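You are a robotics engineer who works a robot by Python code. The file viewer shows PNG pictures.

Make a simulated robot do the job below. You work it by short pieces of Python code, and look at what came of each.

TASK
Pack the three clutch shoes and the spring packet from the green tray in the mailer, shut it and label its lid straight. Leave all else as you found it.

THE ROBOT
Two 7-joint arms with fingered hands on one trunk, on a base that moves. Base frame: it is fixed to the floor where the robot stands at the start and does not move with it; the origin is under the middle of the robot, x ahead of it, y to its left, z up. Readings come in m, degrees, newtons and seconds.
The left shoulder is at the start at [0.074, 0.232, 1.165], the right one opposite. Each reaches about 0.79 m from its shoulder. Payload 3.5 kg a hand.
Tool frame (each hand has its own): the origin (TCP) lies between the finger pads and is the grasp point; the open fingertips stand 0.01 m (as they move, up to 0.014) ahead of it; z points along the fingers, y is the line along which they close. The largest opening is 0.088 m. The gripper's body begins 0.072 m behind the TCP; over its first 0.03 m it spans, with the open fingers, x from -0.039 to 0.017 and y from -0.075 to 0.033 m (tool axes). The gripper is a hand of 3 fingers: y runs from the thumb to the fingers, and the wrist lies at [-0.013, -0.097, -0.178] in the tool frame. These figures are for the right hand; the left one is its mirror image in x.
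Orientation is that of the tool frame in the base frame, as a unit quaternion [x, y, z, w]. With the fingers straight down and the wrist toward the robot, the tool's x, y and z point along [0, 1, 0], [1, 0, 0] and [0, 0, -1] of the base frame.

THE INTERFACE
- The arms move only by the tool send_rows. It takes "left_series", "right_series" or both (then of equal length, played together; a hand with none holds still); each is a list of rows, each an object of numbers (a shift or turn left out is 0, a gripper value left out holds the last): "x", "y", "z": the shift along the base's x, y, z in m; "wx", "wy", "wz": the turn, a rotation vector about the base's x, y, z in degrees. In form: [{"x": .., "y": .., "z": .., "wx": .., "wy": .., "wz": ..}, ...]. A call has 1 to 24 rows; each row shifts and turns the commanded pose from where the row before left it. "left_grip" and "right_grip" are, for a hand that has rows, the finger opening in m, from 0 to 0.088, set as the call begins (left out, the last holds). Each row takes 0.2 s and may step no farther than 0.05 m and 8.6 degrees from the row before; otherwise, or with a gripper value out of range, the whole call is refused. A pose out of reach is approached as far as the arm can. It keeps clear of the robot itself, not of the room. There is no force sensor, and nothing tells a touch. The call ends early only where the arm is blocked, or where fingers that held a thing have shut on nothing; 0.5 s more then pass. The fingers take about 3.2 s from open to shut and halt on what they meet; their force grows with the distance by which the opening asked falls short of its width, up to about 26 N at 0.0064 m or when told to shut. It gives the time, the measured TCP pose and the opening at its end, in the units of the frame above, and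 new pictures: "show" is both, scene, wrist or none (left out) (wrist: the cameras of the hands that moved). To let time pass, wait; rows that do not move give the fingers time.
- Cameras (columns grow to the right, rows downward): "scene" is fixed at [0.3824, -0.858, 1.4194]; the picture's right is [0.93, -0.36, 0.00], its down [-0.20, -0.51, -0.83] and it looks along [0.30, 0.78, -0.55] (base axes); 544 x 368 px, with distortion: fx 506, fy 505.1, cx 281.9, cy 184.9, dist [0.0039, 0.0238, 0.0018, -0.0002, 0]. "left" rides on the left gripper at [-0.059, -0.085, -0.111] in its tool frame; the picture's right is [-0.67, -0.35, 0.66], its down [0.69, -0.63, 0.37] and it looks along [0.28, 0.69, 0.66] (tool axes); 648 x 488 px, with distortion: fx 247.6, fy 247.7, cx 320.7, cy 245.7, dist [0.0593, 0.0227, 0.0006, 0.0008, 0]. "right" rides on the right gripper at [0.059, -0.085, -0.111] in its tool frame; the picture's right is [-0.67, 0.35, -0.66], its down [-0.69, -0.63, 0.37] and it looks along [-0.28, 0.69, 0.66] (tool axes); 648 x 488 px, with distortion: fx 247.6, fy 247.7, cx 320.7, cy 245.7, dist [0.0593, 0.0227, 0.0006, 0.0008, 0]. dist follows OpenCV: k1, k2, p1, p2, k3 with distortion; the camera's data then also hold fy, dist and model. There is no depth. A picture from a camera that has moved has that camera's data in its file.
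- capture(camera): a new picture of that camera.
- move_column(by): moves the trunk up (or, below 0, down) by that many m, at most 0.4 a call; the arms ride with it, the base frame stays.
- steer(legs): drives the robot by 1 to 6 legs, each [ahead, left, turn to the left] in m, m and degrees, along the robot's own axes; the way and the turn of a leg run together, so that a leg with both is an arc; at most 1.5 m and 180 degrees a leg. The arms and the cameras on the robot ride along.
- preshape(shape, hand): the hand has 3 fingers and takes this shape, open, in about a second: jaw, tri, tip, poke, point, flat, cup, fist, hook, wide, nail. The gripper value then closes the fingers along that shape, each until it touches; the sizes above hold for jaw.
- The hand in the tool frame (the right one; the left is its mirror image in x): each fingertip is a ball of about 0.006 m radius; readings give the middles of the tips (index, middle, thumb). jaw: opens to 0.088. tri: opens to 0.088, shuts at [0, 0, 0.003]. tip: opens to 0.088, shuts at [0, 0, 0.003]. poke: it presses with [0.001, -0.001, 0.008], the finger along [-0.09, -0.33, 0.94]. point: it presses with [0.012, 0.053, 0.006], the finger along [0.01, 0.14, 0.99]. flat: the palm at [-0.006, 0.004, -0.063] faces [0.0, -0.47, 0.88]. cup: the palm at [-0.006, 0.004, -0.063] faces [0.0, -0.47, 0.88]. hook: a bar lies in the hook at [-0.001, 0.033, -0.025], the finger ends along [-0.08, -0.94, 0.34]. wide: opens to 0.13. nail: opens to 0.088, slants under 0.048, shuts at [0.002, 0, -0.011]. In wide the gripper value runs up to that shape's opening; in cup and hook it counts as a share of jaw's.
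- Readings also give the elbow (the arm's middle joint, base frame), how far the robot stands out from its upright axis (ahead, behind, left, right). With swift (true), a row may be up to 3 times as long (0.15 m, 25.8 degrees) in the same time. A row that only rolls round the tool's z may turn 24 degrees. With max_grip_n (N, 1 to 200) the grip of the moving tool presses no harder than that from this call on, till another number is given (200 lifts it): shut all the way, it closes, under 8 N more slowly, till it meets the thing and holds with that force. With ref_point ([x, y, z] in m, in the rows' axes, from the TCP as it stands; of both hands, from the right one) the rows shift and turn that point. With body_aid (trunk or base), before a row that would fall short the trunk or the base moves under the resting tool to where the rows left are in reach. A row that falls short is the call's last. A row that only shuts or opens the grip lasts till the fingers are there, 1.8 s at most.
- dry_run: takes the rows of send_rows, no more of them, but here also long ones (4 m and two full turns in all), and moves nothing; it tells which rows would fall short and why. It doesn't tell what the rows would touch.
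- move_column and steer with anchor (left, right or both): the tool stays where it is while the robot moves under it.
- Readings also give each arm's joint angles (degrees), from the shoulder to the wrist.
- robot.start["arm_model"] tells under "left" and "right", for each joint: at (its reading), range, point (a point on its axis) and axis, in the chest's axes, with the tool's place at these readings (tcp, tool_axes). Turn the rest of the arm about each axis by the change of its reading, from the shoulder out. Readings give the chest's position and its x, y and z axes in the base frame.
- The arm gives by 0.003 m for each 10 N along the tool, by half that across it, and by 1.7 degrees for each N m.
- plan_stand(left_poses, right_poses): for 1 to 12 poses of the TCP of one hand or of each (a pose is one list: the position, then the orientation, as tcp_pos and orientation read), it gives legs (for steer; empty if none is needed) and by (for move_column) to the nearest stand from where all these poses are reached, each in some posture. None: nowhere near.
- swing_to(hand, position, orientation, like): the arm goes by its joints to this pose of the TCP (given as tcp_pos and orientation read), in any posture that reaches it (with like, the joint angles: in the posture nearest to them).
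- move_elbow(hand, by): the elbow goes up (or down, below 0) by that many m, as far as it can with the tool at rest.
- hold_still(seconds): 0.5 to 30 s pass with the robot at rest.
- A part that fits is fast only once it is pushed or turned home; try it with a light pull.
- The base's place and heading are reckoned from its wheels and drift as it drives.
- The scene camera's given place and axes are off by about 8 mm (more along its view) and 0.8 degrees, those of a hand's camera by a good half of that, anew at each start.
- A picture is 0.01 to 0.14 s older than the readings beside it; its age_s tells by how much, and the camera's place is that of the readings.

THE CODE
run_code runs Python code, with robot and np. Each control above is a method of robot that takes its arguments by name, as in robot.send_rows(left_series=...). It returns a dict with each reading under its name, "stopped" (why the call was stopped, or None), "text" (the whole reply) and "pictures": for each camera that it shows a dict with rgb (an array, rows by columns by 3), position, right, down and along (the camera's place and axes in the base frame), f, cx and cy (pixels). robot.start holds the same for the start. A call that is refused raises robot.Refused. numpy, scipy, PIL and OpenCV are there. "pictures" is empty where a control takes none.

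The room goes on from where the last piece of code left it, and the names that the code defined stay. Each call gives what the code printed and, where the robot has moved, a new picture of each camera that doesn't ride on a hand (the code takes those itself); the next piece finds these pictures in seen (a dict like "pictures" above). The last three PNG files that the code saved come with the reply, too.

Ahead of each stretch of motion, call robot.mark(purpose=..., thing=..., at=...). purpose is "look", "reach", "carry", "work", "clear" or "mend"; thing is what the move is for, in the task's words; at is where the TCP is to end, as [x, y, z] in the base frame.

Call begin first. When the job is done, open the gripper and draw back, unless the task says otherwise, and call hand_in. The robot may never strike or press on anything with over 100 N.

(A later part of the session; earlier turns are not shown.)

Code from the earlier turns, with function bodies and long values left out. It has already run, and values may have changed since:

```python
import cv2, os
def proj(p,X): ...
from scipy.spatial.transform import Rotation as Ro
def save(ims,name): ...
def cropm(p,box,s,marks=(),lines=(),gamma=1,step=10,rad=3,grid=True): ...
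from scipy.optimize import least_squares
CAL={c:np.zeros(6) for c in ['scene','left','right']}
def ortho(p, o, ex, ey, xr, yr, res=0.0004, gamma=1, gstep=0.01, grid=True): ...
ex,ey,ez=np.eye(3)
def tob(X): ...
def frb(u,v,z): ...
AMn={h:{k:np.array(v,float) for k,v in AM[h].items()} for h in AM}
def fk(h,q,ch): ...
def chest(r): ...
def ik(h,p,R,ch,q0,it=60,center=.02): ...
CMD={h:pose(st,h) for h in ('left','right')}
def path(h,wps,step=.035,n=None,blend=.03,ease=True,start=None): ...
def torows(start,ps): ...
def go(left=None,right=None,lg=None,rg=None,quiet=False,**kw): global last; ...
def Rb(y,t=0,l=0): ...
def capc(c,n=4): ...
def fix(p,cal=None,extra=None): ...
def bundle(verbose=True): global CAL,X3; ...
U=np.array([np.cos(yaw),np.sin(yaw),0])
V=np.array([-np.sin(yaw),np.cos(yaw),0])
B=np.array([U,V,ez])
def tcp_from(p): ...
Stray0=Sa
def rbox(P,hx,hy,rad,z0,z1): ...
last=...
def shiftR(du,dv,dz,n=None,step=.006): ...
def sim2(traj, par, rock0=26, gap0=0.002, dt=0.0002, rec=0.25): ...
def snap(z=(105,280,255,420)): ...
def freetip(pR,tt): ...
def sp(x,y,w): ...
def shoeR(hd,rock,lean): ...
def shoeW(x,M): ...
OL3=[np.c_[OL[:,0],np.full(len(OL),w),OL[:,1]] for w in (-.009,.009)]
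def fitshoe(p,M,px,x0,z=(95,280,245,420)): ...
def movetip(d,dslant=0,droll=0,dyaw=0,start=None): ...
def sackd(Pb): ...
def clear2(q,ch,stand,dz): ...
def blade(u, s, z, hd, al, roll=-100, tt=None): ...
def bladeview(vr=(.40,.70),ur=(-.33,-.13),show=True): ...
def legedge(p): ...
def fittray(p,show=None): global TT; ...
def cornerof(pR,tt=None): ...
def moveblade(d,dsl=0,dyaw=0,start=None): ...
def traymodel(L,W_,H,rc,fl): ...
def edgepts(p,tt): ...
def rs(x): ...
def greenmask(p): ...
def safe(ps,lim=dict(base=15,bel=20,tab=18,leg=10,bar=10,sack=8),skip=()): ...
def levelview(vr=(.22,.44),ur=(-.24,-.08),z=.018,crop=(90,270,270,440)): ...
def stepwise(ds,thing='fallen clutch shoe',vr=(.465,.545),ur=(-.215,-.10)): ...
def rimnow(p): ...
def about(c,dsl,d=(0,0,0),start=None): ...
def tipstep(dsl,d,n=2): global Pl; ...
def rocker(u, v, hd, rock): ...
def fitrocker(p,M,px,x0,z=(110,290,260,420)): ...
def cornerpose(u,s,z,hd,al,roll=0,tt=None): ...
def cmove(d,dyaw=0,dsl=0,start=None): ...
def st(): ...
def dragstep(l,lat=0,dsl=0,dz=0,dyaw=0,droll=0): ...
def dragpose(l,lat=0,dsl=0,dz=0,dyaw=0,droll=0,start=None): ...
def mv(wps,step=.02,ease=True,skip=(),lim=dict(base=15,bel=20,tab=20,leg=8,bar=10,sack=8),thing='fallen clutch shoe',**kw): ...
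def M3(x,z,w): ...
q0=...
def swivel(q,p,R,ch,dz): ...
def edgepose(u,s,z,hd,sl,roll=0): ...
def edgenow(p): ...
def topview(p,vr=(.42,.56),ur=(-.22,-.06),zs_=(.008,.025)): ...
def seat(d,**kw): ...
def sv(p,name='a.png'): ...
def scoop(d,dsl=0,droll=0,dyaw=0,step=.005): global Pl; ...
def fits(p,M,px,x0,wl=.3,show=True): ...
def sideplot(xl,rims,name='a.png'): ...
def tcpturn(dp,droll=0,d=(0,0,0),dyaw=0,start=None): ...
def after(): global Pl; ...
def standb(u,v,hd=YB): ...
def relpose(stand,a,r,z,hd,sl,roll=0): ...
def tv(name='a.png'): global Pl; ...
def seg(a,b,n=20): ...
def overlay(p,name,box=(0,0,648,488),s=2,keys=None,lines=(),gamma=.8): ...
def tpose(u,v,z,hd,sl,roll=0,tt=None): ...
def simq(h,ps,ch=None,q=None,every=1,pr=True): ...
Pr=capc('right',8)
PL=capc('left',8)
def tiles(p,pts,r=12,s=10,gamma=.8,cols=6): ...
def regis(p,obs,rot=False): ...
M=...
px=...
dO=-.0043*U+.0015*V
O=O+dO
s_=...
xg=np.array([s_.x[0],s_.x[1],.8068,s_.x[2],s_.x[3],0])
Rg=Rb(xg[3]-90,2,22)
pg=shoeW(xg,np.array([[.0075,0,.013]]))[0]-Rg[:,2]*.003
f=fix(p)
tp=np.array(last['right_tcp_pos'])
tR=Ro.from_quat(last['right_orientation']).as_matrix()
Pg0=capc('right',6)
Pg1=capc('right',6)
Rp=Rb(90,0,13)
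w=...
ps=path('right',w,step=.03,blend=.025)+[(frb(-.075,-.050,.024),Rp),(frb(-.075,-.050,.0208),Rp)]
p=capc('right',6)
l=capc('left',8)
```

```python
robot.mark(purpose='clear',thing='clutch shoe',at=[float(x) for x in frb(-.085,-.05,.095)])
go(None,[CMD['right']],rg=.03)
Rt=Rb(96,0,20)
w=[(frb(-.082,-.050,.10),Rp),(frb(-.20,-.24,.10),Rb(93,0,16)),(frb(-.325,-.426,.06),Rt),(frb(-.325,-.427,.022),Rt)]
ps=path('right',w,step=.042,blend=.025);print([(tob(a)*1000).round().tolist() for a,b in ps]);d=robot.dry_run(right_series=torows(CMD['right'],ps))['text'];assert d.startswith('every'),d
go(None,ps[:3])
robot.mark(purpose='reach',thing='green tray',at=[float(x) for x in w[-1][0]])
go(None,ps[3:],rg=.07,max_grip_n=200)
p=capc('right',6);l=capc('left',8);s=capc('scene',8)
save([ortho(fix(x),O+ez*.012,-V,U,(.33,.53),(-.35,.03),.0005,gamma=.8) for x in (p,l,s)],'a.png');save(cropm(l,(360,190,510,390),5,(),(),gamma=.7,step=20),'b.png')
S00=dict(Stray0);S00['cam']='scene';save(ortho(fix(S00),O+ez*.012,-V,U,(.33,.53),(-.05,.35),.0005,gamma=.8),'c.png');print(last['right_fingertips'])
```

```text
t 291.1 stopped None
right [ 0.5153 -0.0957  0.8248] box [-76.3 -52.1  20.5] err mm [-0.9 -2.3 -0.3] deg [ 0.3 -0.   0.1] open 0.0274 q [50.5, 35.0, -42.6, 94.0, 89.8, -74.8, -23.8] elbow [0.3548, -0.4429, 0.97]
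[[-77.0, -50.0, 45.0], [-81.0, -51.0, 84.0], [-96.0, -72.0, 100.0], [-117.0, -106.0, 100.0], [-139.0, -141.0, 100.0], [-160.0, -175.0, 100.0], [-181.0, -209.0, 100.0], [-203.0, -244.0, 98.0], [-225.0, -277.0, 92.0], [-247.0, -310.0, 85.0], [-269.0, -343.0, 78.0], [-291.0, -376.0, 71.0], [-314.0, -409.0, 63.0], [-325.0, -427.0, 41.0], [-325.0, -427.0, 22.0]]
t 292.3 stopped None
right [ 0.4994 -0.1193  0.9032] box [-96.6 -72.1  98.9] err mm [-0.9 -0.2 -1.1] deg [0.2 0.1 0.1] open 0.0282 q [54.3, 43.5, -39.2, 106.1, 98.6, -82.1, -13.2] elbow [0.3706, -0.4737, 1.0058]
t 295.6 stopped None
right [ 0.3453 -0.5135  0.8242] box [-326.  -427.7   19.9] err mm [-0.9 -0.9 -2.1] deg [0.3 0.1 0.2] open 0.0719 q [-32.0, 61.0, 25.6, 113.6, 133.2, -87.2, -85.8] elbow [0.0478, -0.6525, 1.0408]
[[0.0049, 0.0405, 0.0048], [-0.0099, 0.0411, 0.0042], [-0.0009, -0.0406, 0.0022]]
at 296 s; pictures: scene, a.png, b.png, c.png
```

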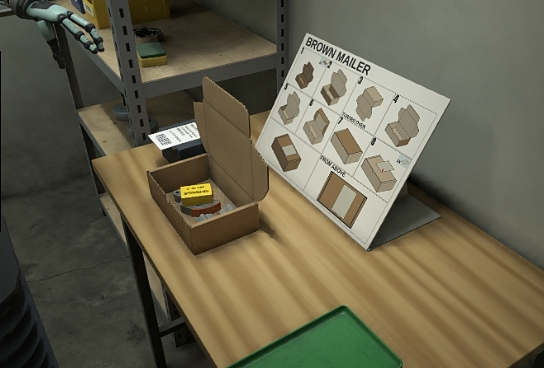

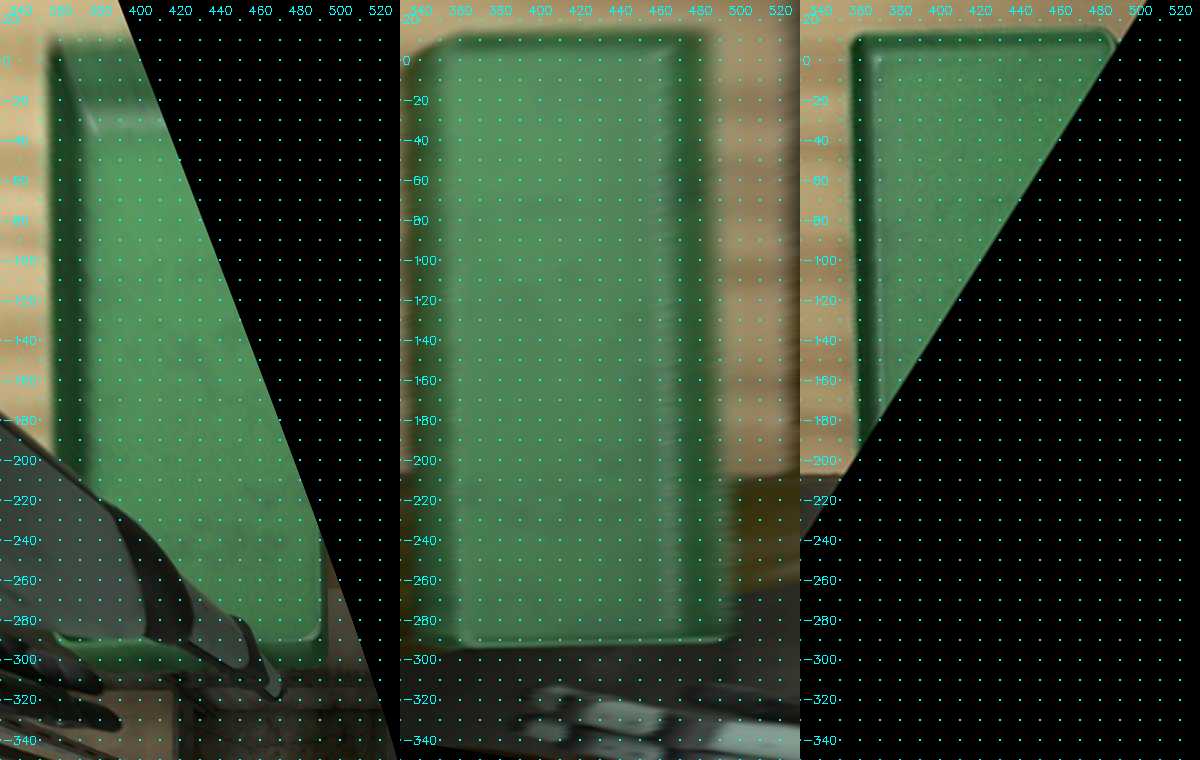

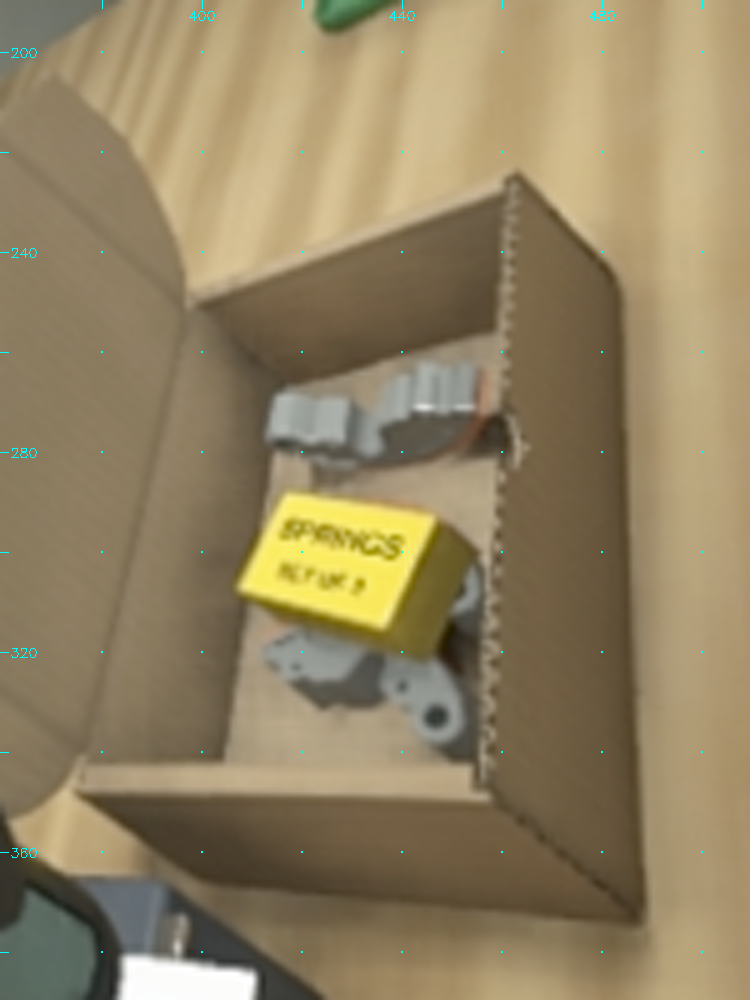

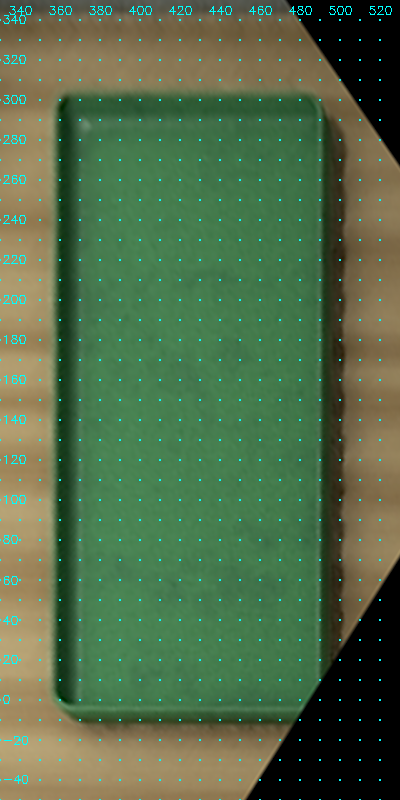

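```python
w=[(frb(-.316,-.426,.0145),Rb(96.3,0,15)),(frb(-.20,-.4255,.0145),Rb(96,0,14)),(frb(-.016,-.424,.014),Rb(95.7,0,20))]
ps=[w[0],(frb(-.303,-.426,.0145),w[0][1])];ps+=path('right',w[1:],step=.028,start=ps[-1]);simq('right',ps,every=4)
d=robot.dry_run(right_series=torows(CMD['right'],ps))['text'];print(d);assert d.startswith('every')
robot.mark(purpose='mend',thing='green tray',at=[float(x) for x in w[-1][0]])
go(None,ps)
l=capc('left',8);s=capc('scene',8)
save([ortho(fix(x),O+ez*.012,-V,U,(.33,.53),(-.05,.35),.0005,gamma=.8) for x in (S00,s,l)],'a.png')
```

```text
0 [-316. -426.   14.] [-27.  66.  20. 111. 133. -88. -81.] 0.0 elbow [-621. -515.  240.] wrist [-339. -526.  190.]
4 [-235. -426.   14.] [ -5.  69.   6.  99. 134. -90. -77.] 0.0 elbow [-542. -522.  226.] wrist [-257. -525.  190.]
8 [-132. -425.   14.] [ 21.  63.  -8.  79. 132. -96. -76.] 0.0 elbow [-445. -499.  204.] wrist [-159. -525.  189.]
12 [ -28. -424.   14.] [  45.   52.  -13.   48.  125. -103.  -84.] 0.0 elbow [-340. -443.  208.] wrist [ -65. -525.  186.]
13 [ -16. -424.   14.] [  48.   50.  -13.   43.  124. -104.  -87.] 0.0 elbow [-326. -434.  213.] wrist [ -55. -525.  185.]
every row is in reach
right fingertips at the last pose, as now bent (base frame): [[0.632, -0.41, 0.811], [0.644, -0.406, 0.816], [0.661, -0.487, 0.814]]
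t 298.9 stopped None
right [ 0.6478 -0.4486  0.8156] box [ -16.7 -424.3   11.3] err mm [-0.6 -0.4 -2.7] deg [0.3 0.5 0.2] open 0.072 q [47.3, 51.9, -16.0, 45.3, 127.0, -102.0, -86.4] elbow [0.3437, -0.5272, 1.0152]
at 299 s; pictures: scene, a.png
```

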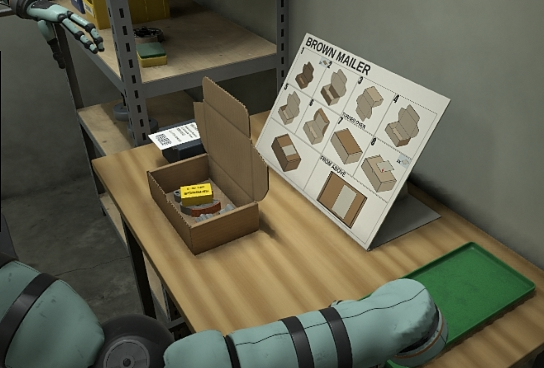

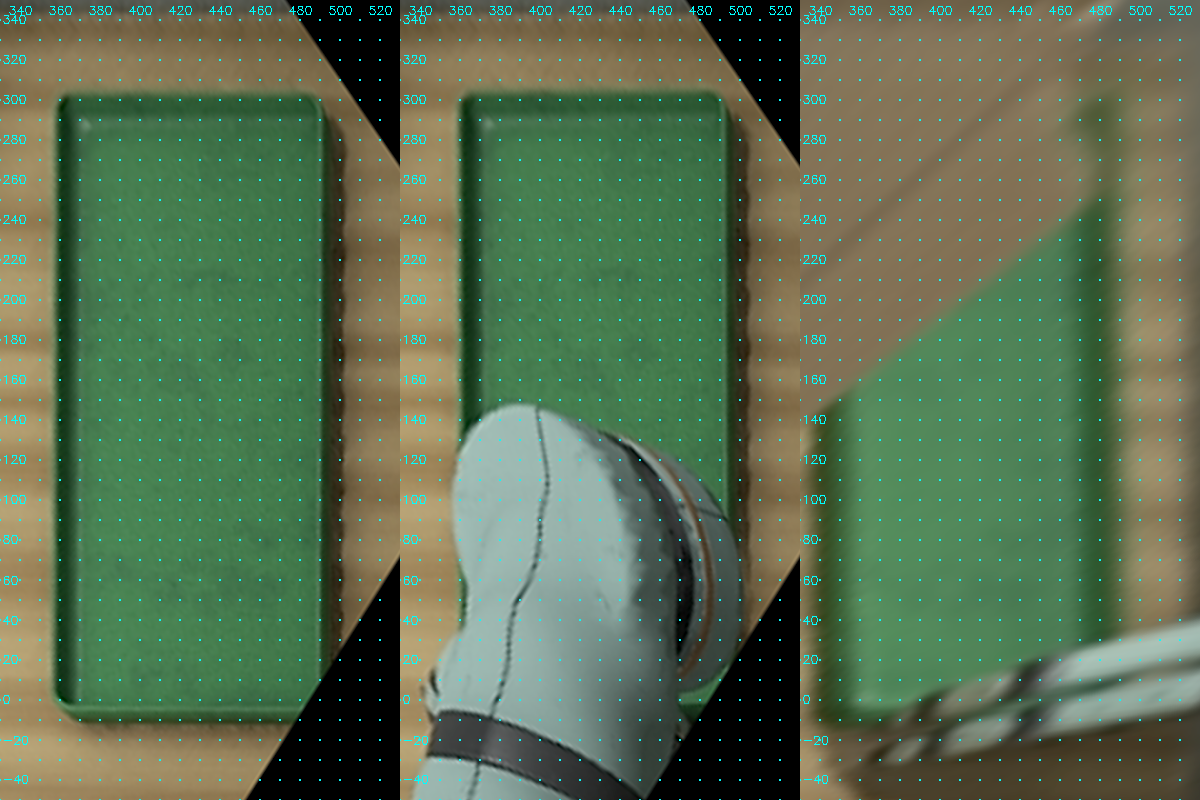

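```python
def handS(h,op):
    a=op/2+.006;S=[]
    def chain(nm,pts,n=3):
        for i,((p1,r1),(p2,r2)) in enumerate(zip(pts[:-1],pts[1:])):
            for t in np.arange(n)/n: S.append((nm+('tip' if i==0 and t==0 else str(i)),np.array(p1)*(1-t)+np.array(p2)*t,r1*(1-t)+r2*t))
        S.append((nm+'e',np.array(pts[-1][0]),pts[-1][1]))
    k=1-a/.05
    chain('i',[((.005,a,.003),.006),((.0065,a+.003+.008*k,-.013),.0075),((.008,a+.002+.022*k,-.029),.0085),((.011,.028,-.062),.0105)])
    chain('m',[((-.009,a,.003),.006),((-.0105,a+.003+.008*k,-.013),.0075),((-.012,a+.002+.022*k,-.029),.0085),((-.014,.028,-.062),.0105)])
    chain('t',[((0,-a,.002),.006),((.001,-a+.002-.01*k,-.018),.008),((.003,-a+.008-.022*k,-.04),.012),((.004,-.030,-.075),.016)])
    chain('p',[((-.004,.015,-.075),.021),((-.008,-.022,-.098),.025),((-.012,-.048,-.12),.038),((-.013,-.075,-.15),.04),((-.013,-.097,-.178),.045)])
    chain('c',[((.059,-.085,-.111),.02),((.064,-.098,-.124),.022),((.02,-.075,-.135),.012)])
    P=np.array([x[1] for x in S])
    if h=='left': P[:,0]*=-1
    return [x[0] for x in S],P,np.array([x[2] for x in S])
HG=np.array([-.0015,0,.0615]);LL=.128;TKL=.058
def el(a): a=np.radians(a);return np.array([-np.cos(a),0,np.sin(a)])
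def nl(a): a=np.radians(a);return np.array([np.sin(a),0,np.cos(a)])
ev=np.array([0,1.,0])
FLO=np.array([(0,.001),(.024,.010),(.042,.028),(.053,.058),(.053,.104),(0,.124)])
def panels(phi=90,f=0,fl=0,fr=0):
    C=HG+el(phi)*LL;D={}
    D['lid']=np.array([HG-ev*.097,HG+ev*.097,C+ev*.097,C-ev*.097])
    D['tuck']=np.array([C+ev*a+el(phi-f)*b for a,b in ((-.092,0),(.092,0),(.092,.042),(.087,.053),(.076,TKL),(-.076,TKL),(-.087,.053),(-.092,.042))])
    for nm,sg,a in (('flapL',1,fl),('flapR',-1,fr)):
        d=sg*ev*np.cos(np.radians(a))-nl(phi)*np.sin(np.radians(a));D[nm]=np.array([HG+sg*ev*.097+d*x+el(phi)*y for x,y in FLO])
    D['front']=np.array([[-.1315,-.11,0],[-.1315,.11,0],[-.1315,.11,.06],[-.1315,-.11,.06]])
    for nm,v in (('sideL',.105),('sideR',-.105)): D[nm]=np.array([[-.133,v-.004,.06],[0,v-.004,.06],[0,v+.004,.06],[-.133,v+.004,.06]])
    return D
def polyd(P,poly):
    n=np.cross(poly[1]-poly[0],poly[-1]-poly[0]);n/=np.linalg.norm(n);E=np.roll(poly,-1,0)-poly
    W=P[:,None]-poly[None];t=np.clip((W*E).sum(-1)/(E*E).sum(-1),0,1);de=np.linalg.norm(W-t[...,None]*E,axis=-1).min(1)
    ins=((np.cross(E[None],W)@n)>0).all(1);return np.where(ins,np.abs(W[:,0]@n),de)
def handB(h,pR,op,q=None,ch=None):
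    nm,P,r=handS(h,op);P=pR[0]+P@pR[1].T
    if q is not None:
        Ps=fk(h,q,ch)[2];A_=np.vstack([np.linspace(Ps[2],Ps[3],5),np.linspace(Ps[3],Ps[4],3),np.linspace(Ps[4],Ps[5],7),np.linspace(Ps[5],Ps[6],3)]);P=np.vstack([P,A_]);r=np.r_[r,[.046]*8,[.042]*10];nm=nm+['arm']*18
    return nm,(P-O)@B.T,r
def clr(HB,D,thr=.02):
    nm,P,r=HB;out={k:polyd(P,v)-r-.0015 for k,v in D.items()}
    out['disp']=rbox(P-[-.014,.198,0],.07,.059,.001,0,.073)-r;out['post']=rbox(P-[-.062,.37,0],.023,.02,.001,-.8,1)-r;out['shelf']=rbox(P-[.14,.8,0],.225,.45,.001,.11,.145)-r
    out['table']=rbox(P-[.075,-.119,0],.282,.437,.001,-.03,0)-r;out['card']=polyd(P,np.array([[.134,-.267,0],[.134,.155,0],[.273,.155,.243],[.273,-.267,.243]]))-r
    return {k:(round(v.min()*1000),nm[v.argmin()]) for k,v in out.items() if v.min()<thr}
def hh(A_,B_):
    d=np.linalg.norm(A_[1][:,None]-B_[1][None],axis=-1)-A_[2][:,None]-B_[2][None];i,j=np.unravel_index(d.argmin(),d.shape);return round(d.min()*1000),A_[0][i],B_[0][j]
def drawS(a,p,box,s,HB,col=(255,0,0)):
    f=fix(p);W=HB[1]@B+O;uv=proj(f,W);d=(W-f['position'])@f['along']
    for x,r_,dd in zip(uv,HB[2],d):
        if dd>.02: cv2.circle(a,(int((x[0]-box[0]+.5)*s),int((x[1]-box[1]+.5)*s)),int(r_/dd*p['f']*s),col,1)
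    return a
def meas(h): return np.array(last[h+'_tcp_pos']),Ro.from_quat(last[h+'_orientation']).as_matrix()
def drawP(p,box,s,D,keys=('lid','tuck','flapL','flapR','front'),gamma=.8,marks=()):
    f=fix(p);L=[proj(f,np.vstack([np.linspace(a,b,6) for a,b in zip(D[k],np.roll(D[k],-1,0))])@B+O) for k in keys]
    return cropm(p,box,s,marks,L,gamma=gamma,step=20)
b1=(10,0,130,90);a1=drawS(cropm(s,b1,6,step=20),s,b1,6,handB('left',meas('left'),.088))
b2=(380,40,480,180);a2=drawS(cropm(PL,b2,5,step=20),PL,b2,5,handB('right',tcp_from(Pr),.042))
save([a1,a2],'a.png');save([drawP(s,(140,60,290,260),4,panels()),drawP(l,(280,190,500,390),4,panels())],'b.png')
```

```text
at 299 s; pictures: a.png, b.png
```

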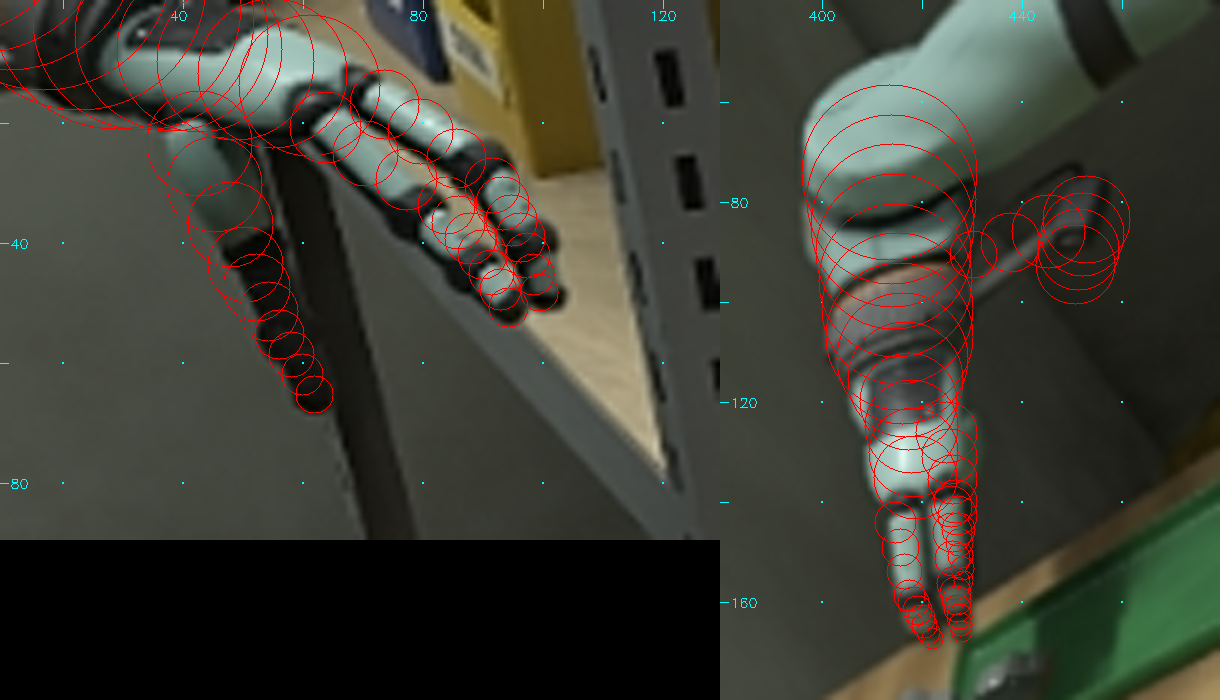

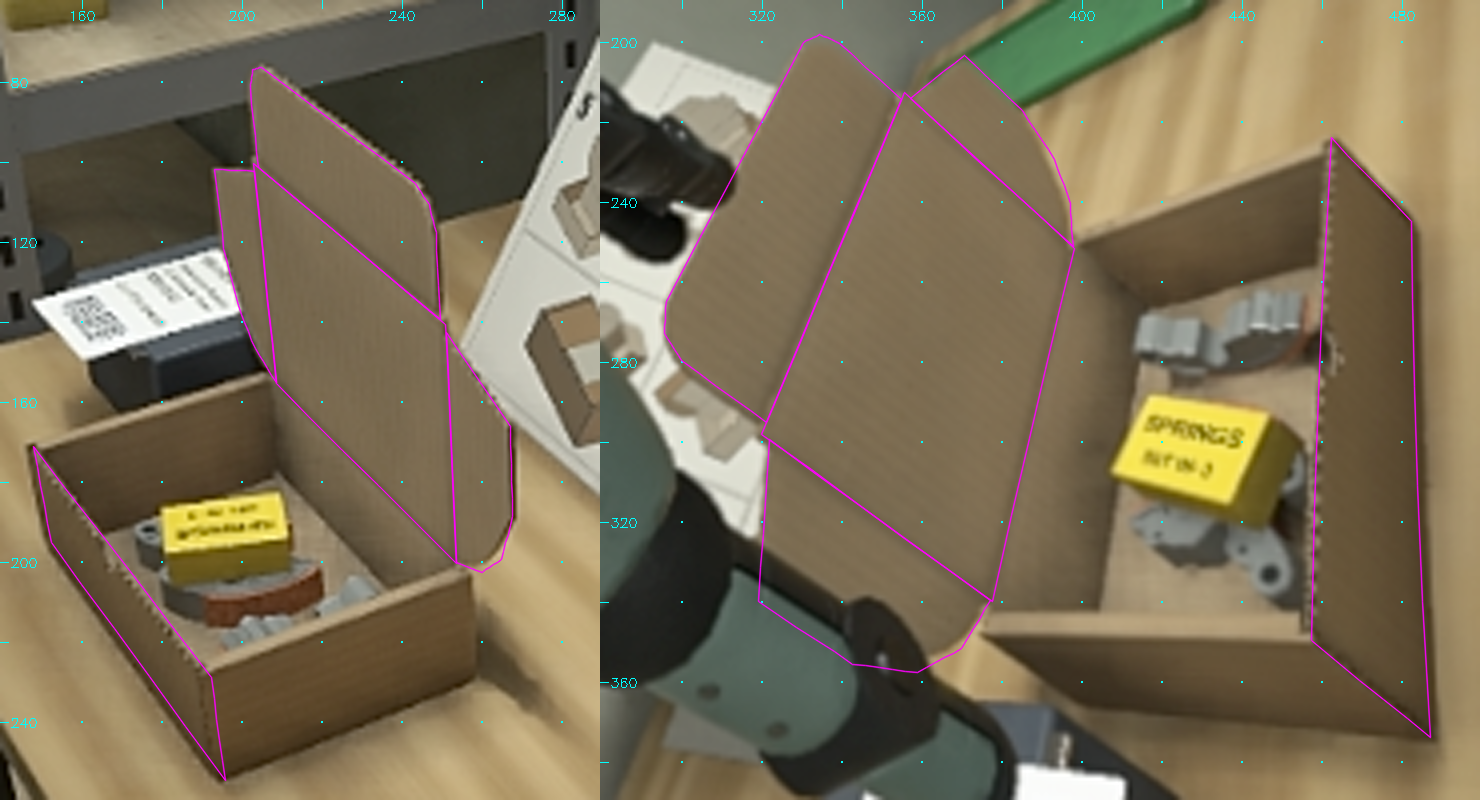

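```python
save([ortho(fix(x),frb(-.003,0,0),-V,ez,(-.16,.16),(.04,.26),.00045,gamma=.8) for x in (s,l)],'a.png')
ch=chest(last);qL=np.array(last['left_joint angles']);qR=np.array(last['right_joint angles']);print(qL,qR)
def marg(h,q): lo,hi=AMn[h]['range'].T;return float(np.minimum(q-lo,hi-q).min())
def ikpath(h,g,q0,start):
    q=q0
    for p_,R_ in path(h,[g],n=6,start=start,ease=False): q,e=ik(h,p_,R_,ch,q,center=.1)
    return q,e
def support(R,op,v,z,gap=0):
    nm,P,r=handS('left',op);W=(P@R.T)@B.T;i=[nm.index('itip'),nm.index('mtip')];j=i[int(np.argmax(W[i,0]))]
    return frb(-.009-gap,v,z)-R@P[j],R
res=[]
for yaw in (-30,-15,0,15):
  for tilt in (25,40,55):
    for lean in (20,35,50,65):
      for op in (.088,.07):
        g=support(Rb(yaw,tilt,lean),op,.075,.162);HB=handB('left',g,op);c=clr(HB,panels(90,100),.05)
        if c['tuck'][0]<2 or c['flapL'][0]<3 or c['lid'][0]<0: continue
        q,e=ikpath('left',g,qL,CMD['left']);c=clr(handB('left',g,op,q,ch),panels(90,100),.06)
        print((yaw,tilt,lean,op),q.round(),round(e,3),round(marg('left',q)),{k:c[k][0] for k in c if k!='lid'})
```

```text
[ 15.9  92.1  10.4 136.5 118.9 -44.1   7.8] [  47.3   51.9  -16.    45.3  127.  -102.   -86.4]
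(0, 25, 65, 0.088) [ 21.  18. -19. 120.  25. -53.  94.] 0.0 24 {'tuck': 2, 'flapL': 3}
at 299 s; pictures: a.png
```

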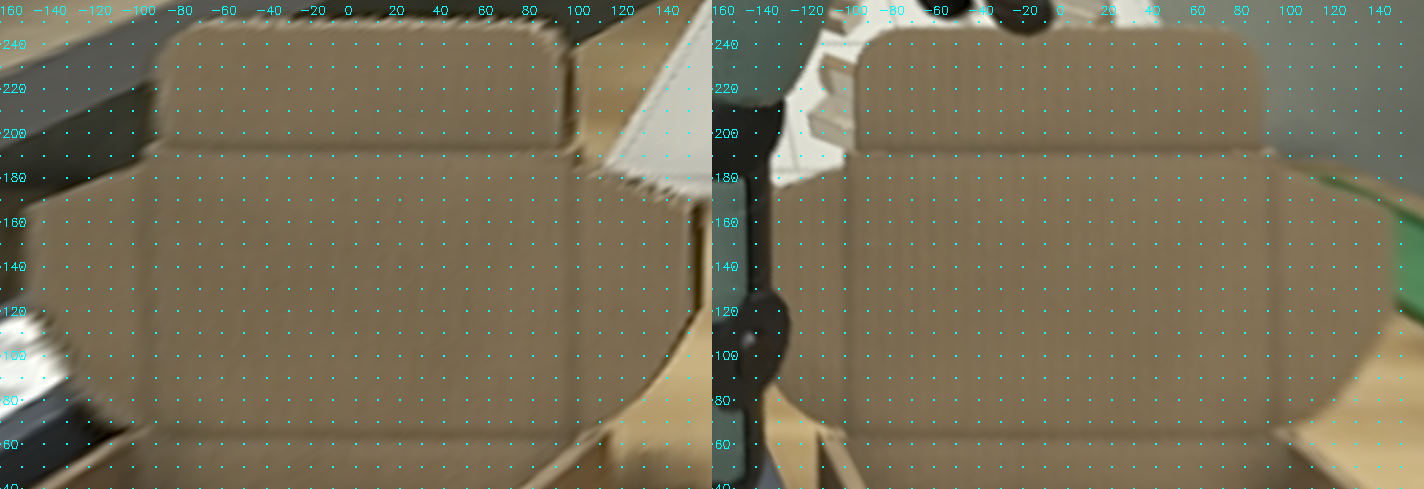

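```python
FLO=np.array([(0,.001),(.018,.007),(.033,.022),(.045,.041),(.053,.060),(.053,.104),(0,.124)])
def supportT(R,op,v,z,gap=0):
    nm,P,r=handS('left',op);return frb(-.009-gap,v,z)-R@P[nm.index('ttip')],R
for kind,fn,yaws,tilts in (('fingers',support,(-30,-15,0,15),(15,25,40,55,70)),('thumb',supportT,(-30,-15,0,15),(-10,0,10,20,30))):
  for yaw in yaws:
    for tilt in tilts:
      for lean in (25,40,55):
        g=fn(Rb(yaw,tilt,lean),.088,.083,.160);HB=handB('left',g,.088);c=clr(HB,panels(90,100),.05);c0=clr(HB,panels(90,0),.05)
        if min(c['tuck'][0],c0['tuck'][0])<3 or c['flapL'][0]<1 or c['lid'][0]<0: continue
        q,e=ikpath('left',g,qL,CMD['left']);c=clr(handB('left',g,.088,q,ch),panels(90,100),.06)
        print(kind,(yaw,tilt,lean),q.round(),round(e,3),round(marg('left',q)),{k:c[k] for k in c if k!='lid'})
```

```text
fingers (0, 25, 55) [ 24.  23. -21. 121.  25. -61.  95.] 0.0 23 {'tuck': (5, 'i1'), 'flapL': (1, 'm0')}
fingers (15, 15, 55) [ 28.  21. -24. 123.  23. -76. 109.] 0.0 21 {'tuck': (3, 'i1'), 'flapL': (3, 'i1')}
thumb (0, 20, 55) [ 42.  36. -24. 101.  44. -50.  91.] 0.0 43 {'tuck': (5, 't1'), 'flapL': (2, 't1')}
thumb (0, 30, 55) [ 35.  25. -17. 106.  27. -54.  92.] 0.0 38 {'tuck': (4, 't1'), 'flapL': (5, 't0')}
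thumb (15, 10, 55) [ 42.  34. -23. 103.  41. -61. 103.] 0.0 41 {'tuck': (4, 't1'), 'flapL': (3, 't1')}
thumb (15, 20, 55) [ 37.  24. -18. 108.  25. -67. 104.] 0.0 36 {'tuck': (3, 't1'), 'flapL': (5, 't0')}
at 299 s; pictures: none, as the robot has not moved
```

```python
for lean in (-70,-80,-90):
  for z in (.145,.152):
    R_=Rb(-90,0,lean);g=(frb(-.012,.02,z),R_);q,e=ikpath('left',g,qL,CMD['left']);print(lean,z,q.round(),round(e,3),round(marg('left',q)),(tob(fk('left',q,ch)[2][3])*1000).round(),clr(handB('left',g,.088,q,ch),panels(90,100,0,100),.04))
def onpanel(h,R,op,X,n,gap=0,names=('itip','mtip')):
    nm,P,r=handS(h,op);i=[nm.index(k) for k in names];W=(P[i]@R.T)@B.T;m=W.mean(0)
    return frb(*(X+n*(.0075+gap+(m@n-(W@n).min()))-m)),R
def flappose(h,R,op,a,rho=.04,y=.066,gap=0,phi=90):
    sg=1 if h=='left' else -1;ar=np.radians(a);d=sg*ev*np.cos(ar)-nl(phi)*np.sin(ar);n=sg*ev*np.sin(ar)+nl(phi)*np.cos(ar)
    return onpanel(h,R,op,HG+sg*ev*.097+d*rho+el(phi)*y,n,gap)
def tuckpose(h,R,op,f,v,rho=.044,gap=0,phi=90): return onpanel(h,R,op,HG+el(phi)*LL+el(phi-f)*rho+ev*v,nl(phi-f),gap)
print('flap')
for yaw in (0,20,40):
  for tilt in (0,15):
    for lean in (-20,-35,-50):
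        R_=Rb(yaw,tilt,lean);o=[];q=qR;st_=CMD['right']
        for a in (0,40,80,115):
            g=flappose('right',R_,.07,a);q,e=ikpath('right',g,q,st_);st_=g;c=clr(handB('right',g,.07,q,ch),panels(90,0,0,a),.012);o.append(c)
            if a==0:q0=q
        print((yaw,tilt,lean),q0.round(),q.round(),round(e,3),o)
print('tuck')
for yaw in (0,20,40):
  for tilt in (0,15):
    for lean in (0,-20):
        R_=Rb(yaw,tilt,lean);o=[];q=qR;st_=CMD['right']
        for a in (0,50,100):
            g=tuckpose('right',R_,.07,a,-.035);q,e=ikpath('right',g,q,st_);st_=g;HB=handB('right',g,.07,q,ch);c=clr(HB,panels(90,a,0,90),.012);o.append(c)
        print((yaw,tilt,lean),q.round(),round(e,3),o,hh(HB,handB('left',(frb(-.012,.02,.148),Rb(-90,0,-85)),.088)))
```

```text
-70 0.145 [ 54.  40. -53. 111.  22. -47. -13.] 0.0 33 [-295.  376.  185.] {'lid': (-3, 'mtip'), 'tuck': (-6, 'm2'), 'flapL': (21, 'ttip')}
-70 0.152 [ 55.  41. -53. 111.  23. -47. -12.] 0.0 33 [-293.  376.  190.] {'lid': (-3, 'mtip'), 'tuck': (-9, 'm2'), 'flapL': (21, 'ttip')}
-80 0.145 [ 48.  38. -52. 110.   4. -41. -12.] 0.0 34 [-313.  372.  160.] {'lid': (-2, 'mtip'), 'tuck': (1, 'm2'), 'flapL': (21, 'ttip'), 'front': (23, 'c0'), 'sideL': (22, 'c0')}
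-80 0.152 [ 49.  39. -52. 111.   5. -42. -12.] 0.0 33 [-310.  374.  164.] {'lid': (-2, 'mtip'), 'tuck': (-6, 'm2'), 'flapL': (21, 'ttip'), 'front': (29, 'c1'), 'sideL': (29, 'c1')}
-90 0.145 [ 43.  35. -50. 108. -16. -33. -11.] 0.0 36 [-334.  364.  133.] {'lid': (0, 'mtip'), 'tuck': (10, 'm2'), 'flapL': (21, 'ttip'), 'front': (-1, 'c1'), 'sideL': (0, 'c1'), 'disp': (33, 'c0')}
-90 0.152 [ 44.  35. -50. 108. -15. -34. -10.] 0.0 36 [-331.  366.  137.] {'lid': (0, 'mtip'), 'tuck': (3, 'm2'), 'flapL': (21, 'ttip'), 'front': (6, 'c1'), 'sideL': (6, 'c1'), 'disp': (35, 'c0')}
flap
(0, 0, -20) [ 52.  49. -34. 109.  72. -87.  87.] [ 57.  51. -46. 120.  70. -89. 104.] 0.0 [{'flapR': (-3, 'i2')}, {'flapR': (0, 'itip')}, {'flapR': (0, 'itip')}, {'flapR': (0, 'itip')}]
(0, 0, -35) [ 44.  51. -29. 108.  74. -70.  80.] [ 44.  50. -34. 119.  67. -75.  95.] 0.0 [{'flapR': (-2, 'i2')}, {'flapR': (0, 'itip')}, {'flapR': (0, 'itip')}, {'flapR': (0, 'itip')}]
(0, 0, -50) [ 37.  50. -24. 105.  80. -55.  70.] [ 35.  47. -27. 117.  67. -58.  86.] 0.0 [{'flapR': (0, 'mtip')}, {'flapR': (0, 'itip')}, {'flapR': (0, 'itip')}, {'flapR': (0, 'itip')}]
(0, 15, -20) [ 36.  32. -21. 116.  46. -89.  80.] [  34.   26.  -26.  125.   41. -100.   89.] 0.0 [{'flapR': (-7, 'i2')}, {'flapR': (-4, 'i2')}, {'flapR': (0, 'itip')}, {'flapR': (0, 'itip')}]
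(0, 15, -35) [ 31.  33. -17. 115.  48. -74.  79.] [ 28.  27. -21. 125.  41. -83.  87.] 0.0 [{'flapR': (-6, 'i2')}, {'flapR': (0, 'itip')}, {'flapR': (0, 'itip')}, {'flapR': (0, 'itip')}]
(0, 15, -50) [ 26.  32. -14. 113.  52. -59.  76.] [ 22.  26. -17. 123.  43. -67.  84.] 0.0 [{'flapR': (-4, 'i1')}, {'flapR': (0, 'itip')}, {'flapR': (0, 'itip')}, {'flapR': (0, 'itip')}]
(20, 0, -20) [ 53.  52. -34. 100.  89. -75.  53.] [ 58.  57. -46. 113.  82. -70.  70.] 0.0 [{'flapR': (0, 'itip')}, {'flapR': (0, 'itip')}, {'flapR': (0, 'itip')}, {'flapR': (-2, 'i1')}]
(20, 0, -35) [ 48.  51. -29.  94. 101. -69.  44.] [ 48.  54. -35. 109.  91. -63.  59.] 0.0 [{'flapR': (0, 'itip')}, {'flapR': (0, 'itip')}, {'flapR': (0, 'itip')}, {'flapR': (0, 'itip')}]
(20, 0, -50) [ 43.  46. -22.  87. 114. -69.  36.] [ 38.  44. -21. 103. 102. -67.  49.] 0.0 [{'flapR': (0, 'itip')}, {'flapR': (0, 'itip')}, {'flapR': (0, 'itip')}, {'flapR': (0, 'itip')}]
(20, 15, -20) [ 39.  46. -24. 109.  67. -67.  54.] [ 39.  47. -32. 121.  58. -71.  71.] 0.0 [{'flapR': (-8, 'i2')}, {'flapR': (0, 'itip')}, {'flapR': (0, 'itip')}, {'flapR': (0, 'itip')}]
(20, 15, -35) [ 36.  47. -22. 105.  79. -57.  49.] [ 35.  48. -28. 117.  65. -57.  66.] 0.0 [{'flapR': (-4, 'i2')}, {'flapR': (0, 'itip')}, {'flapR': (0, 'itip')}, {'flapR': (0, 'itip')}]
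(20, 15, -50) [ 33.  45. -18.  99.  92. -51.  41.] [ 30.  46. -24. 113.  76. -47.  58.] 0.0 [{'flapR': (0, 'itip')}, {'flapR': (0, 'itip')}, {'flapR': (0, 'itip')}, {'flapR': (0, 'itip')}]
(40, 0, -20) [ 57.  49. -32.  85. 109. -82.  23.] [ 56.  53. -38. 101. 103. -75.  36.] 0.0 [{'flapR': (0, 'itip')}, {'flapR': (0, 'itip')}, {'flapR': (0, 'i1')}, {'flapR': (-4, 'i2')}]
(40, 0, -35) [ 56.  45. -27.  74. 123. -88.  20.] [ 49.  45. -27.  92. 114. -83.  32.] 0.0 [{'flapR': (0, 'itip')}, {'flapR': (0, 'itip')}, {'flapR': (0, 'itip')}, {'lid': (11, 'm2'), 'flapR': (-2, 'i1')}]
(40, 0, -50) [ 55.  39. -21.  62. 133. -97.  21.] [ 46.  36. -17.  83. 124. -93.  32.] 0.0 [{'flapR': (0, 'itip')}, {'flapR': (0, 'itip')}, {'flapR': (0, 'itip')}, {'lid': (10, 'm2'), 'flapR': (-1, 'i1')}]
(40, 15, -20) [ 43.  47. -22.  95.  97. -67.  17.] [ 42.  51. -30. 110.  86. -60.  33.] 0.0 [{'flapR': (-4, 'i2')}, {'flapR': (0, 'itip')}, {'flapR': (0, 'itip')}, {'flapR': (0, 'itip')}]
(40, 15, -35) [ 43.  44. -19.  87. 111. -71.  16.] [ 37.  43. -20. 103. 100. -66.  28.] 0.0 [{'flapR': (0, 'itip')}, {'flapR': (0, 'itip')}, {'flapR': (0, 'itip')}, {'flapR': (0, 'itip')}]
(40, 15, -50) [ 42.  39. -14.  79. 122. -77.  18.] [ 34.  35. -12.  96. 110. -75.  29.] 0.0 [{'flapR': (0, 'itip')}, {'flapR': (0, 'itip')}, {'flapR': (0, 'itip')}, {'flapR': (0, 'itip')}]
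tuck
(0, 0, 0) [ 100.   45.  -78.  112.   91. -101.  122.] 0.0 [{'tuck': (0, 'itip')}, {'tuck': (0, 'itip')}, {'tuck': (0, 'mtip')}] (11, 'itip', 'm2')
(0, 0, -20) [ 80.  51. -59. 118.  79. -91. 118.] 0.0 [{'tuck': (0, 'itip')}, {'tuck': (0, 'mtip')}, {'tuck': (0, 'mtip')}] (15, 'mtip', 'm2')
(0, 15, 0) [  75.   36.  -58.  120.   71. -127.  127.] 0.0 [{'tuck': (-1, 'i1')}, {'tuck': (0, 'itip')}, {'tuck': (0, 'mtip')}] (11, 'itip', 'm2')
(0, 15, -20) [  54.   30.  -38.  124.   55. -115.  114.] 0.0 [{'tuck': (-2, 'm1')}, {'tuck': (0, 'mtip')}, {'tuck': (0, 'mtip')}] (15, 'mtip', 'm2')
(20, 0, 0) [ 88.  50. -66. 114.  86. -91.  92.] 0.0 [{'tuck': (0, 'itip')}, {'tuck': (0, 'itip')}, {'tuck': (0, 'mtip')}] (11, 'itip', 'm2')
(20, 0, -20) [ 74.  55. -54. 113.  87. -75.  83.] 0.0 [{'tuck': (0, 'itip')}, {'tuck': (0, 'mtip')}, {'tuck': (0, 'mtip')}] (14, 'mtip', 'm2')
(20, 15, 0) [ 68.  46. -52. 124.  63. -97.  93.] 0.0 [{'tuck': (-1, 'i1')}, {'tuck': (0, 'itip')}, {'tuck': (0, 'mtip')}] (11, 'itip', 'm2')
(20, 15, -20) [ 57.  47. -41. 123.  63. -80.  89.] 0.0 [{'tuck': (0, 'itip')}, {'tuck': (0, 'mtip')}, {'tuck': (0, 'mtip')}] (14, 'mtip', 'm2')
(40, 0, 0) [ 80.  53. -57. 111.  91. -81.  59.] 0.0 [{'tuck': (0, 'itip')}, {'tuck': (0, 'itip')}, {'tuck': (0, 'mtip')}] (11, 'itip', 'm2')
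(40, 0, -20) [ 69.  51. -45. 103. 105. -77.  48.] 0.0 [{'tuck': (0, 'itip')}, {'tuck': (0, 'itip')}, {'tuck': (0, 'mtip')}] (14, 'mtip', 'm2')
(40, 15, 0) [ 63.  52. -46. 119.  70. -73.  57.] 0.0 [{'tuck': (-2, 'i1')}, {'tuck': (0, 'itip')}, {'tuck': (0, 'mtip')}] (11, 'itip', 'm2')
(40, 15, -20) [ 57.  53. -39. 113.  84. -62.  51.] 0.0 [{'tuck': (0, 'itip')}, {'tuck': (0, 'itip')}, {'tuck': (0, 'mtip')}] (14, 'mtip', 'm2')
at 299 s; pictures: none, as the robot has not moved
```

```python
def chk(psl,psr,opl,opr,Df,thr=.012,every=1):
    ch=chest(last);ql=np.array(last['left_joint angles']);qr=np.array(last['right_joint angles']);n=len(psl or psr)
    for i in range(n):
        gl=psl[i] if psl else CMD['left'];gr=psr[i] if psr else CMD['right'];D=Df(i) if callable(Df) else Df
        ql,e1=ik('left',*gl,ch,ql);qr,e2=ik('right',*gr,ch,qr);A_=handB('left',gl,opl(i) if callable(opl) else opl,ql,ch);B_=handB('right',gr,opr(i) if callable(opr) else opr,qr,ch)
        cl,cr,d=clr(A_,D,thr),clr(B_,D,thr),hh(A_,B_)
        if cl or cr or d[0]<40 or max(e1,e2)>.001 or i==n-1: print(i,'L',cl,'R',cr,'hh',d,round(max(e1,e2),3))
    print(ql.round(),qr.round())
    k={}
    if psl:k['left_series']=torows(CMD['left'],psl[:24])
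    if psr:k['right_series']=torows(CMD['right'],psr[:24])
    t=robot.dry_run(**k)['text'];print(t.split('\n')[0] if t.startswith('every') else t);return t.startswith('every')
RF=Rb(20,3,-42);RS=Rb(-90,0,-80)
gS=(frb(-.0165,.02,.17),RS)
wr=[(frb(-.03,-.42,.035),Rb(92,0,17)),flappose('right',RF,.072,0,rho=.085,gap=.012),flappose('right',RF,.072,0,rho=.04,gap=.006)]
wl=[(frb(-.06,.045,.195),Rb(-88,2,-72)),gS]
n=18;psr=path('right',wr,n=n,blend=.02);psl=path('left',wl,n=n,blend=.03)
chk(psl,psr,.088,.072,panels())
```

```text
16 L {'lid': (12, 'mtip')} R {'flapR': (8, 'itip')} hh (121, 'itip', 'itip') 0.0
17 L {'lid': (3, 'mtip'), 'tuck': (8, 'mtip')} R {'flapR': (6, 'itip')} hh (98, 'itip', 'itip') 0.0
[ 50.  39. -51. 113.   9. -45. -13.] [ 46.  51. -28.  92. 105. -61.  39.]
every row is in reach
at 299 s; pictures: scene
```

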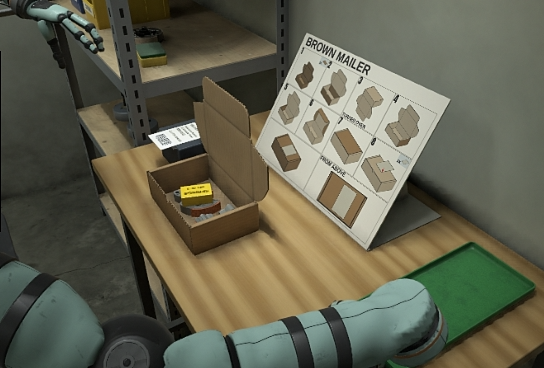

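```python
robot.mark(purpose='reach',thing="mailer's right dust flap",at=[float(x) for x in wr[-1][0]])
go(psl,psr)
def views(D,bs=(140,60,300,260),bl=(0,0,648,488),br=(0,0,648,488),sl=2,sr=2,n=6,keys=('lid','tuck','flapL','flapR','front')):
    global s,l,p
    s,l,p=capc('scene',n),capc('left',n),capc('right',n)
    save([drawP(s,bs,4,D,keys),cropm(s,bs,4,step=20,gamma=.8)],'a.png');save(drawP(l,bl,sl,D,keys),'b.png');save(drawP(p,br,sr,D,keys),'c.png')
views(panels())
```

```text
t 303.0 stopped None
left [ 0.5597 -0.0131  0.9715] box [-16.4  20.  167.2] err mm [ 0.1  0.  -2.8] deg [ 0.1 -0.   0.3] open 0.0878 q [49.5, 39.0, -50.6, 114.2, 8.6, -45.4, -13.0] elbow [0.2011, 0.2781, 0.9724]
right [ 0.5838 -0.1832  0.933 ] box [ -26.6 -151.5  128.7] err mm [-0.3 -1.  -0.7] deg [-0.   0.1 -0.1] open 0.072 q [49.0, 56.4, -35.6, 93.5, 107.8, -54.7, 37.7] elbow [0.3419, -0.5358, 1.0287]
at 303 s; pictures: scene, a.png, b.png, c.png
```

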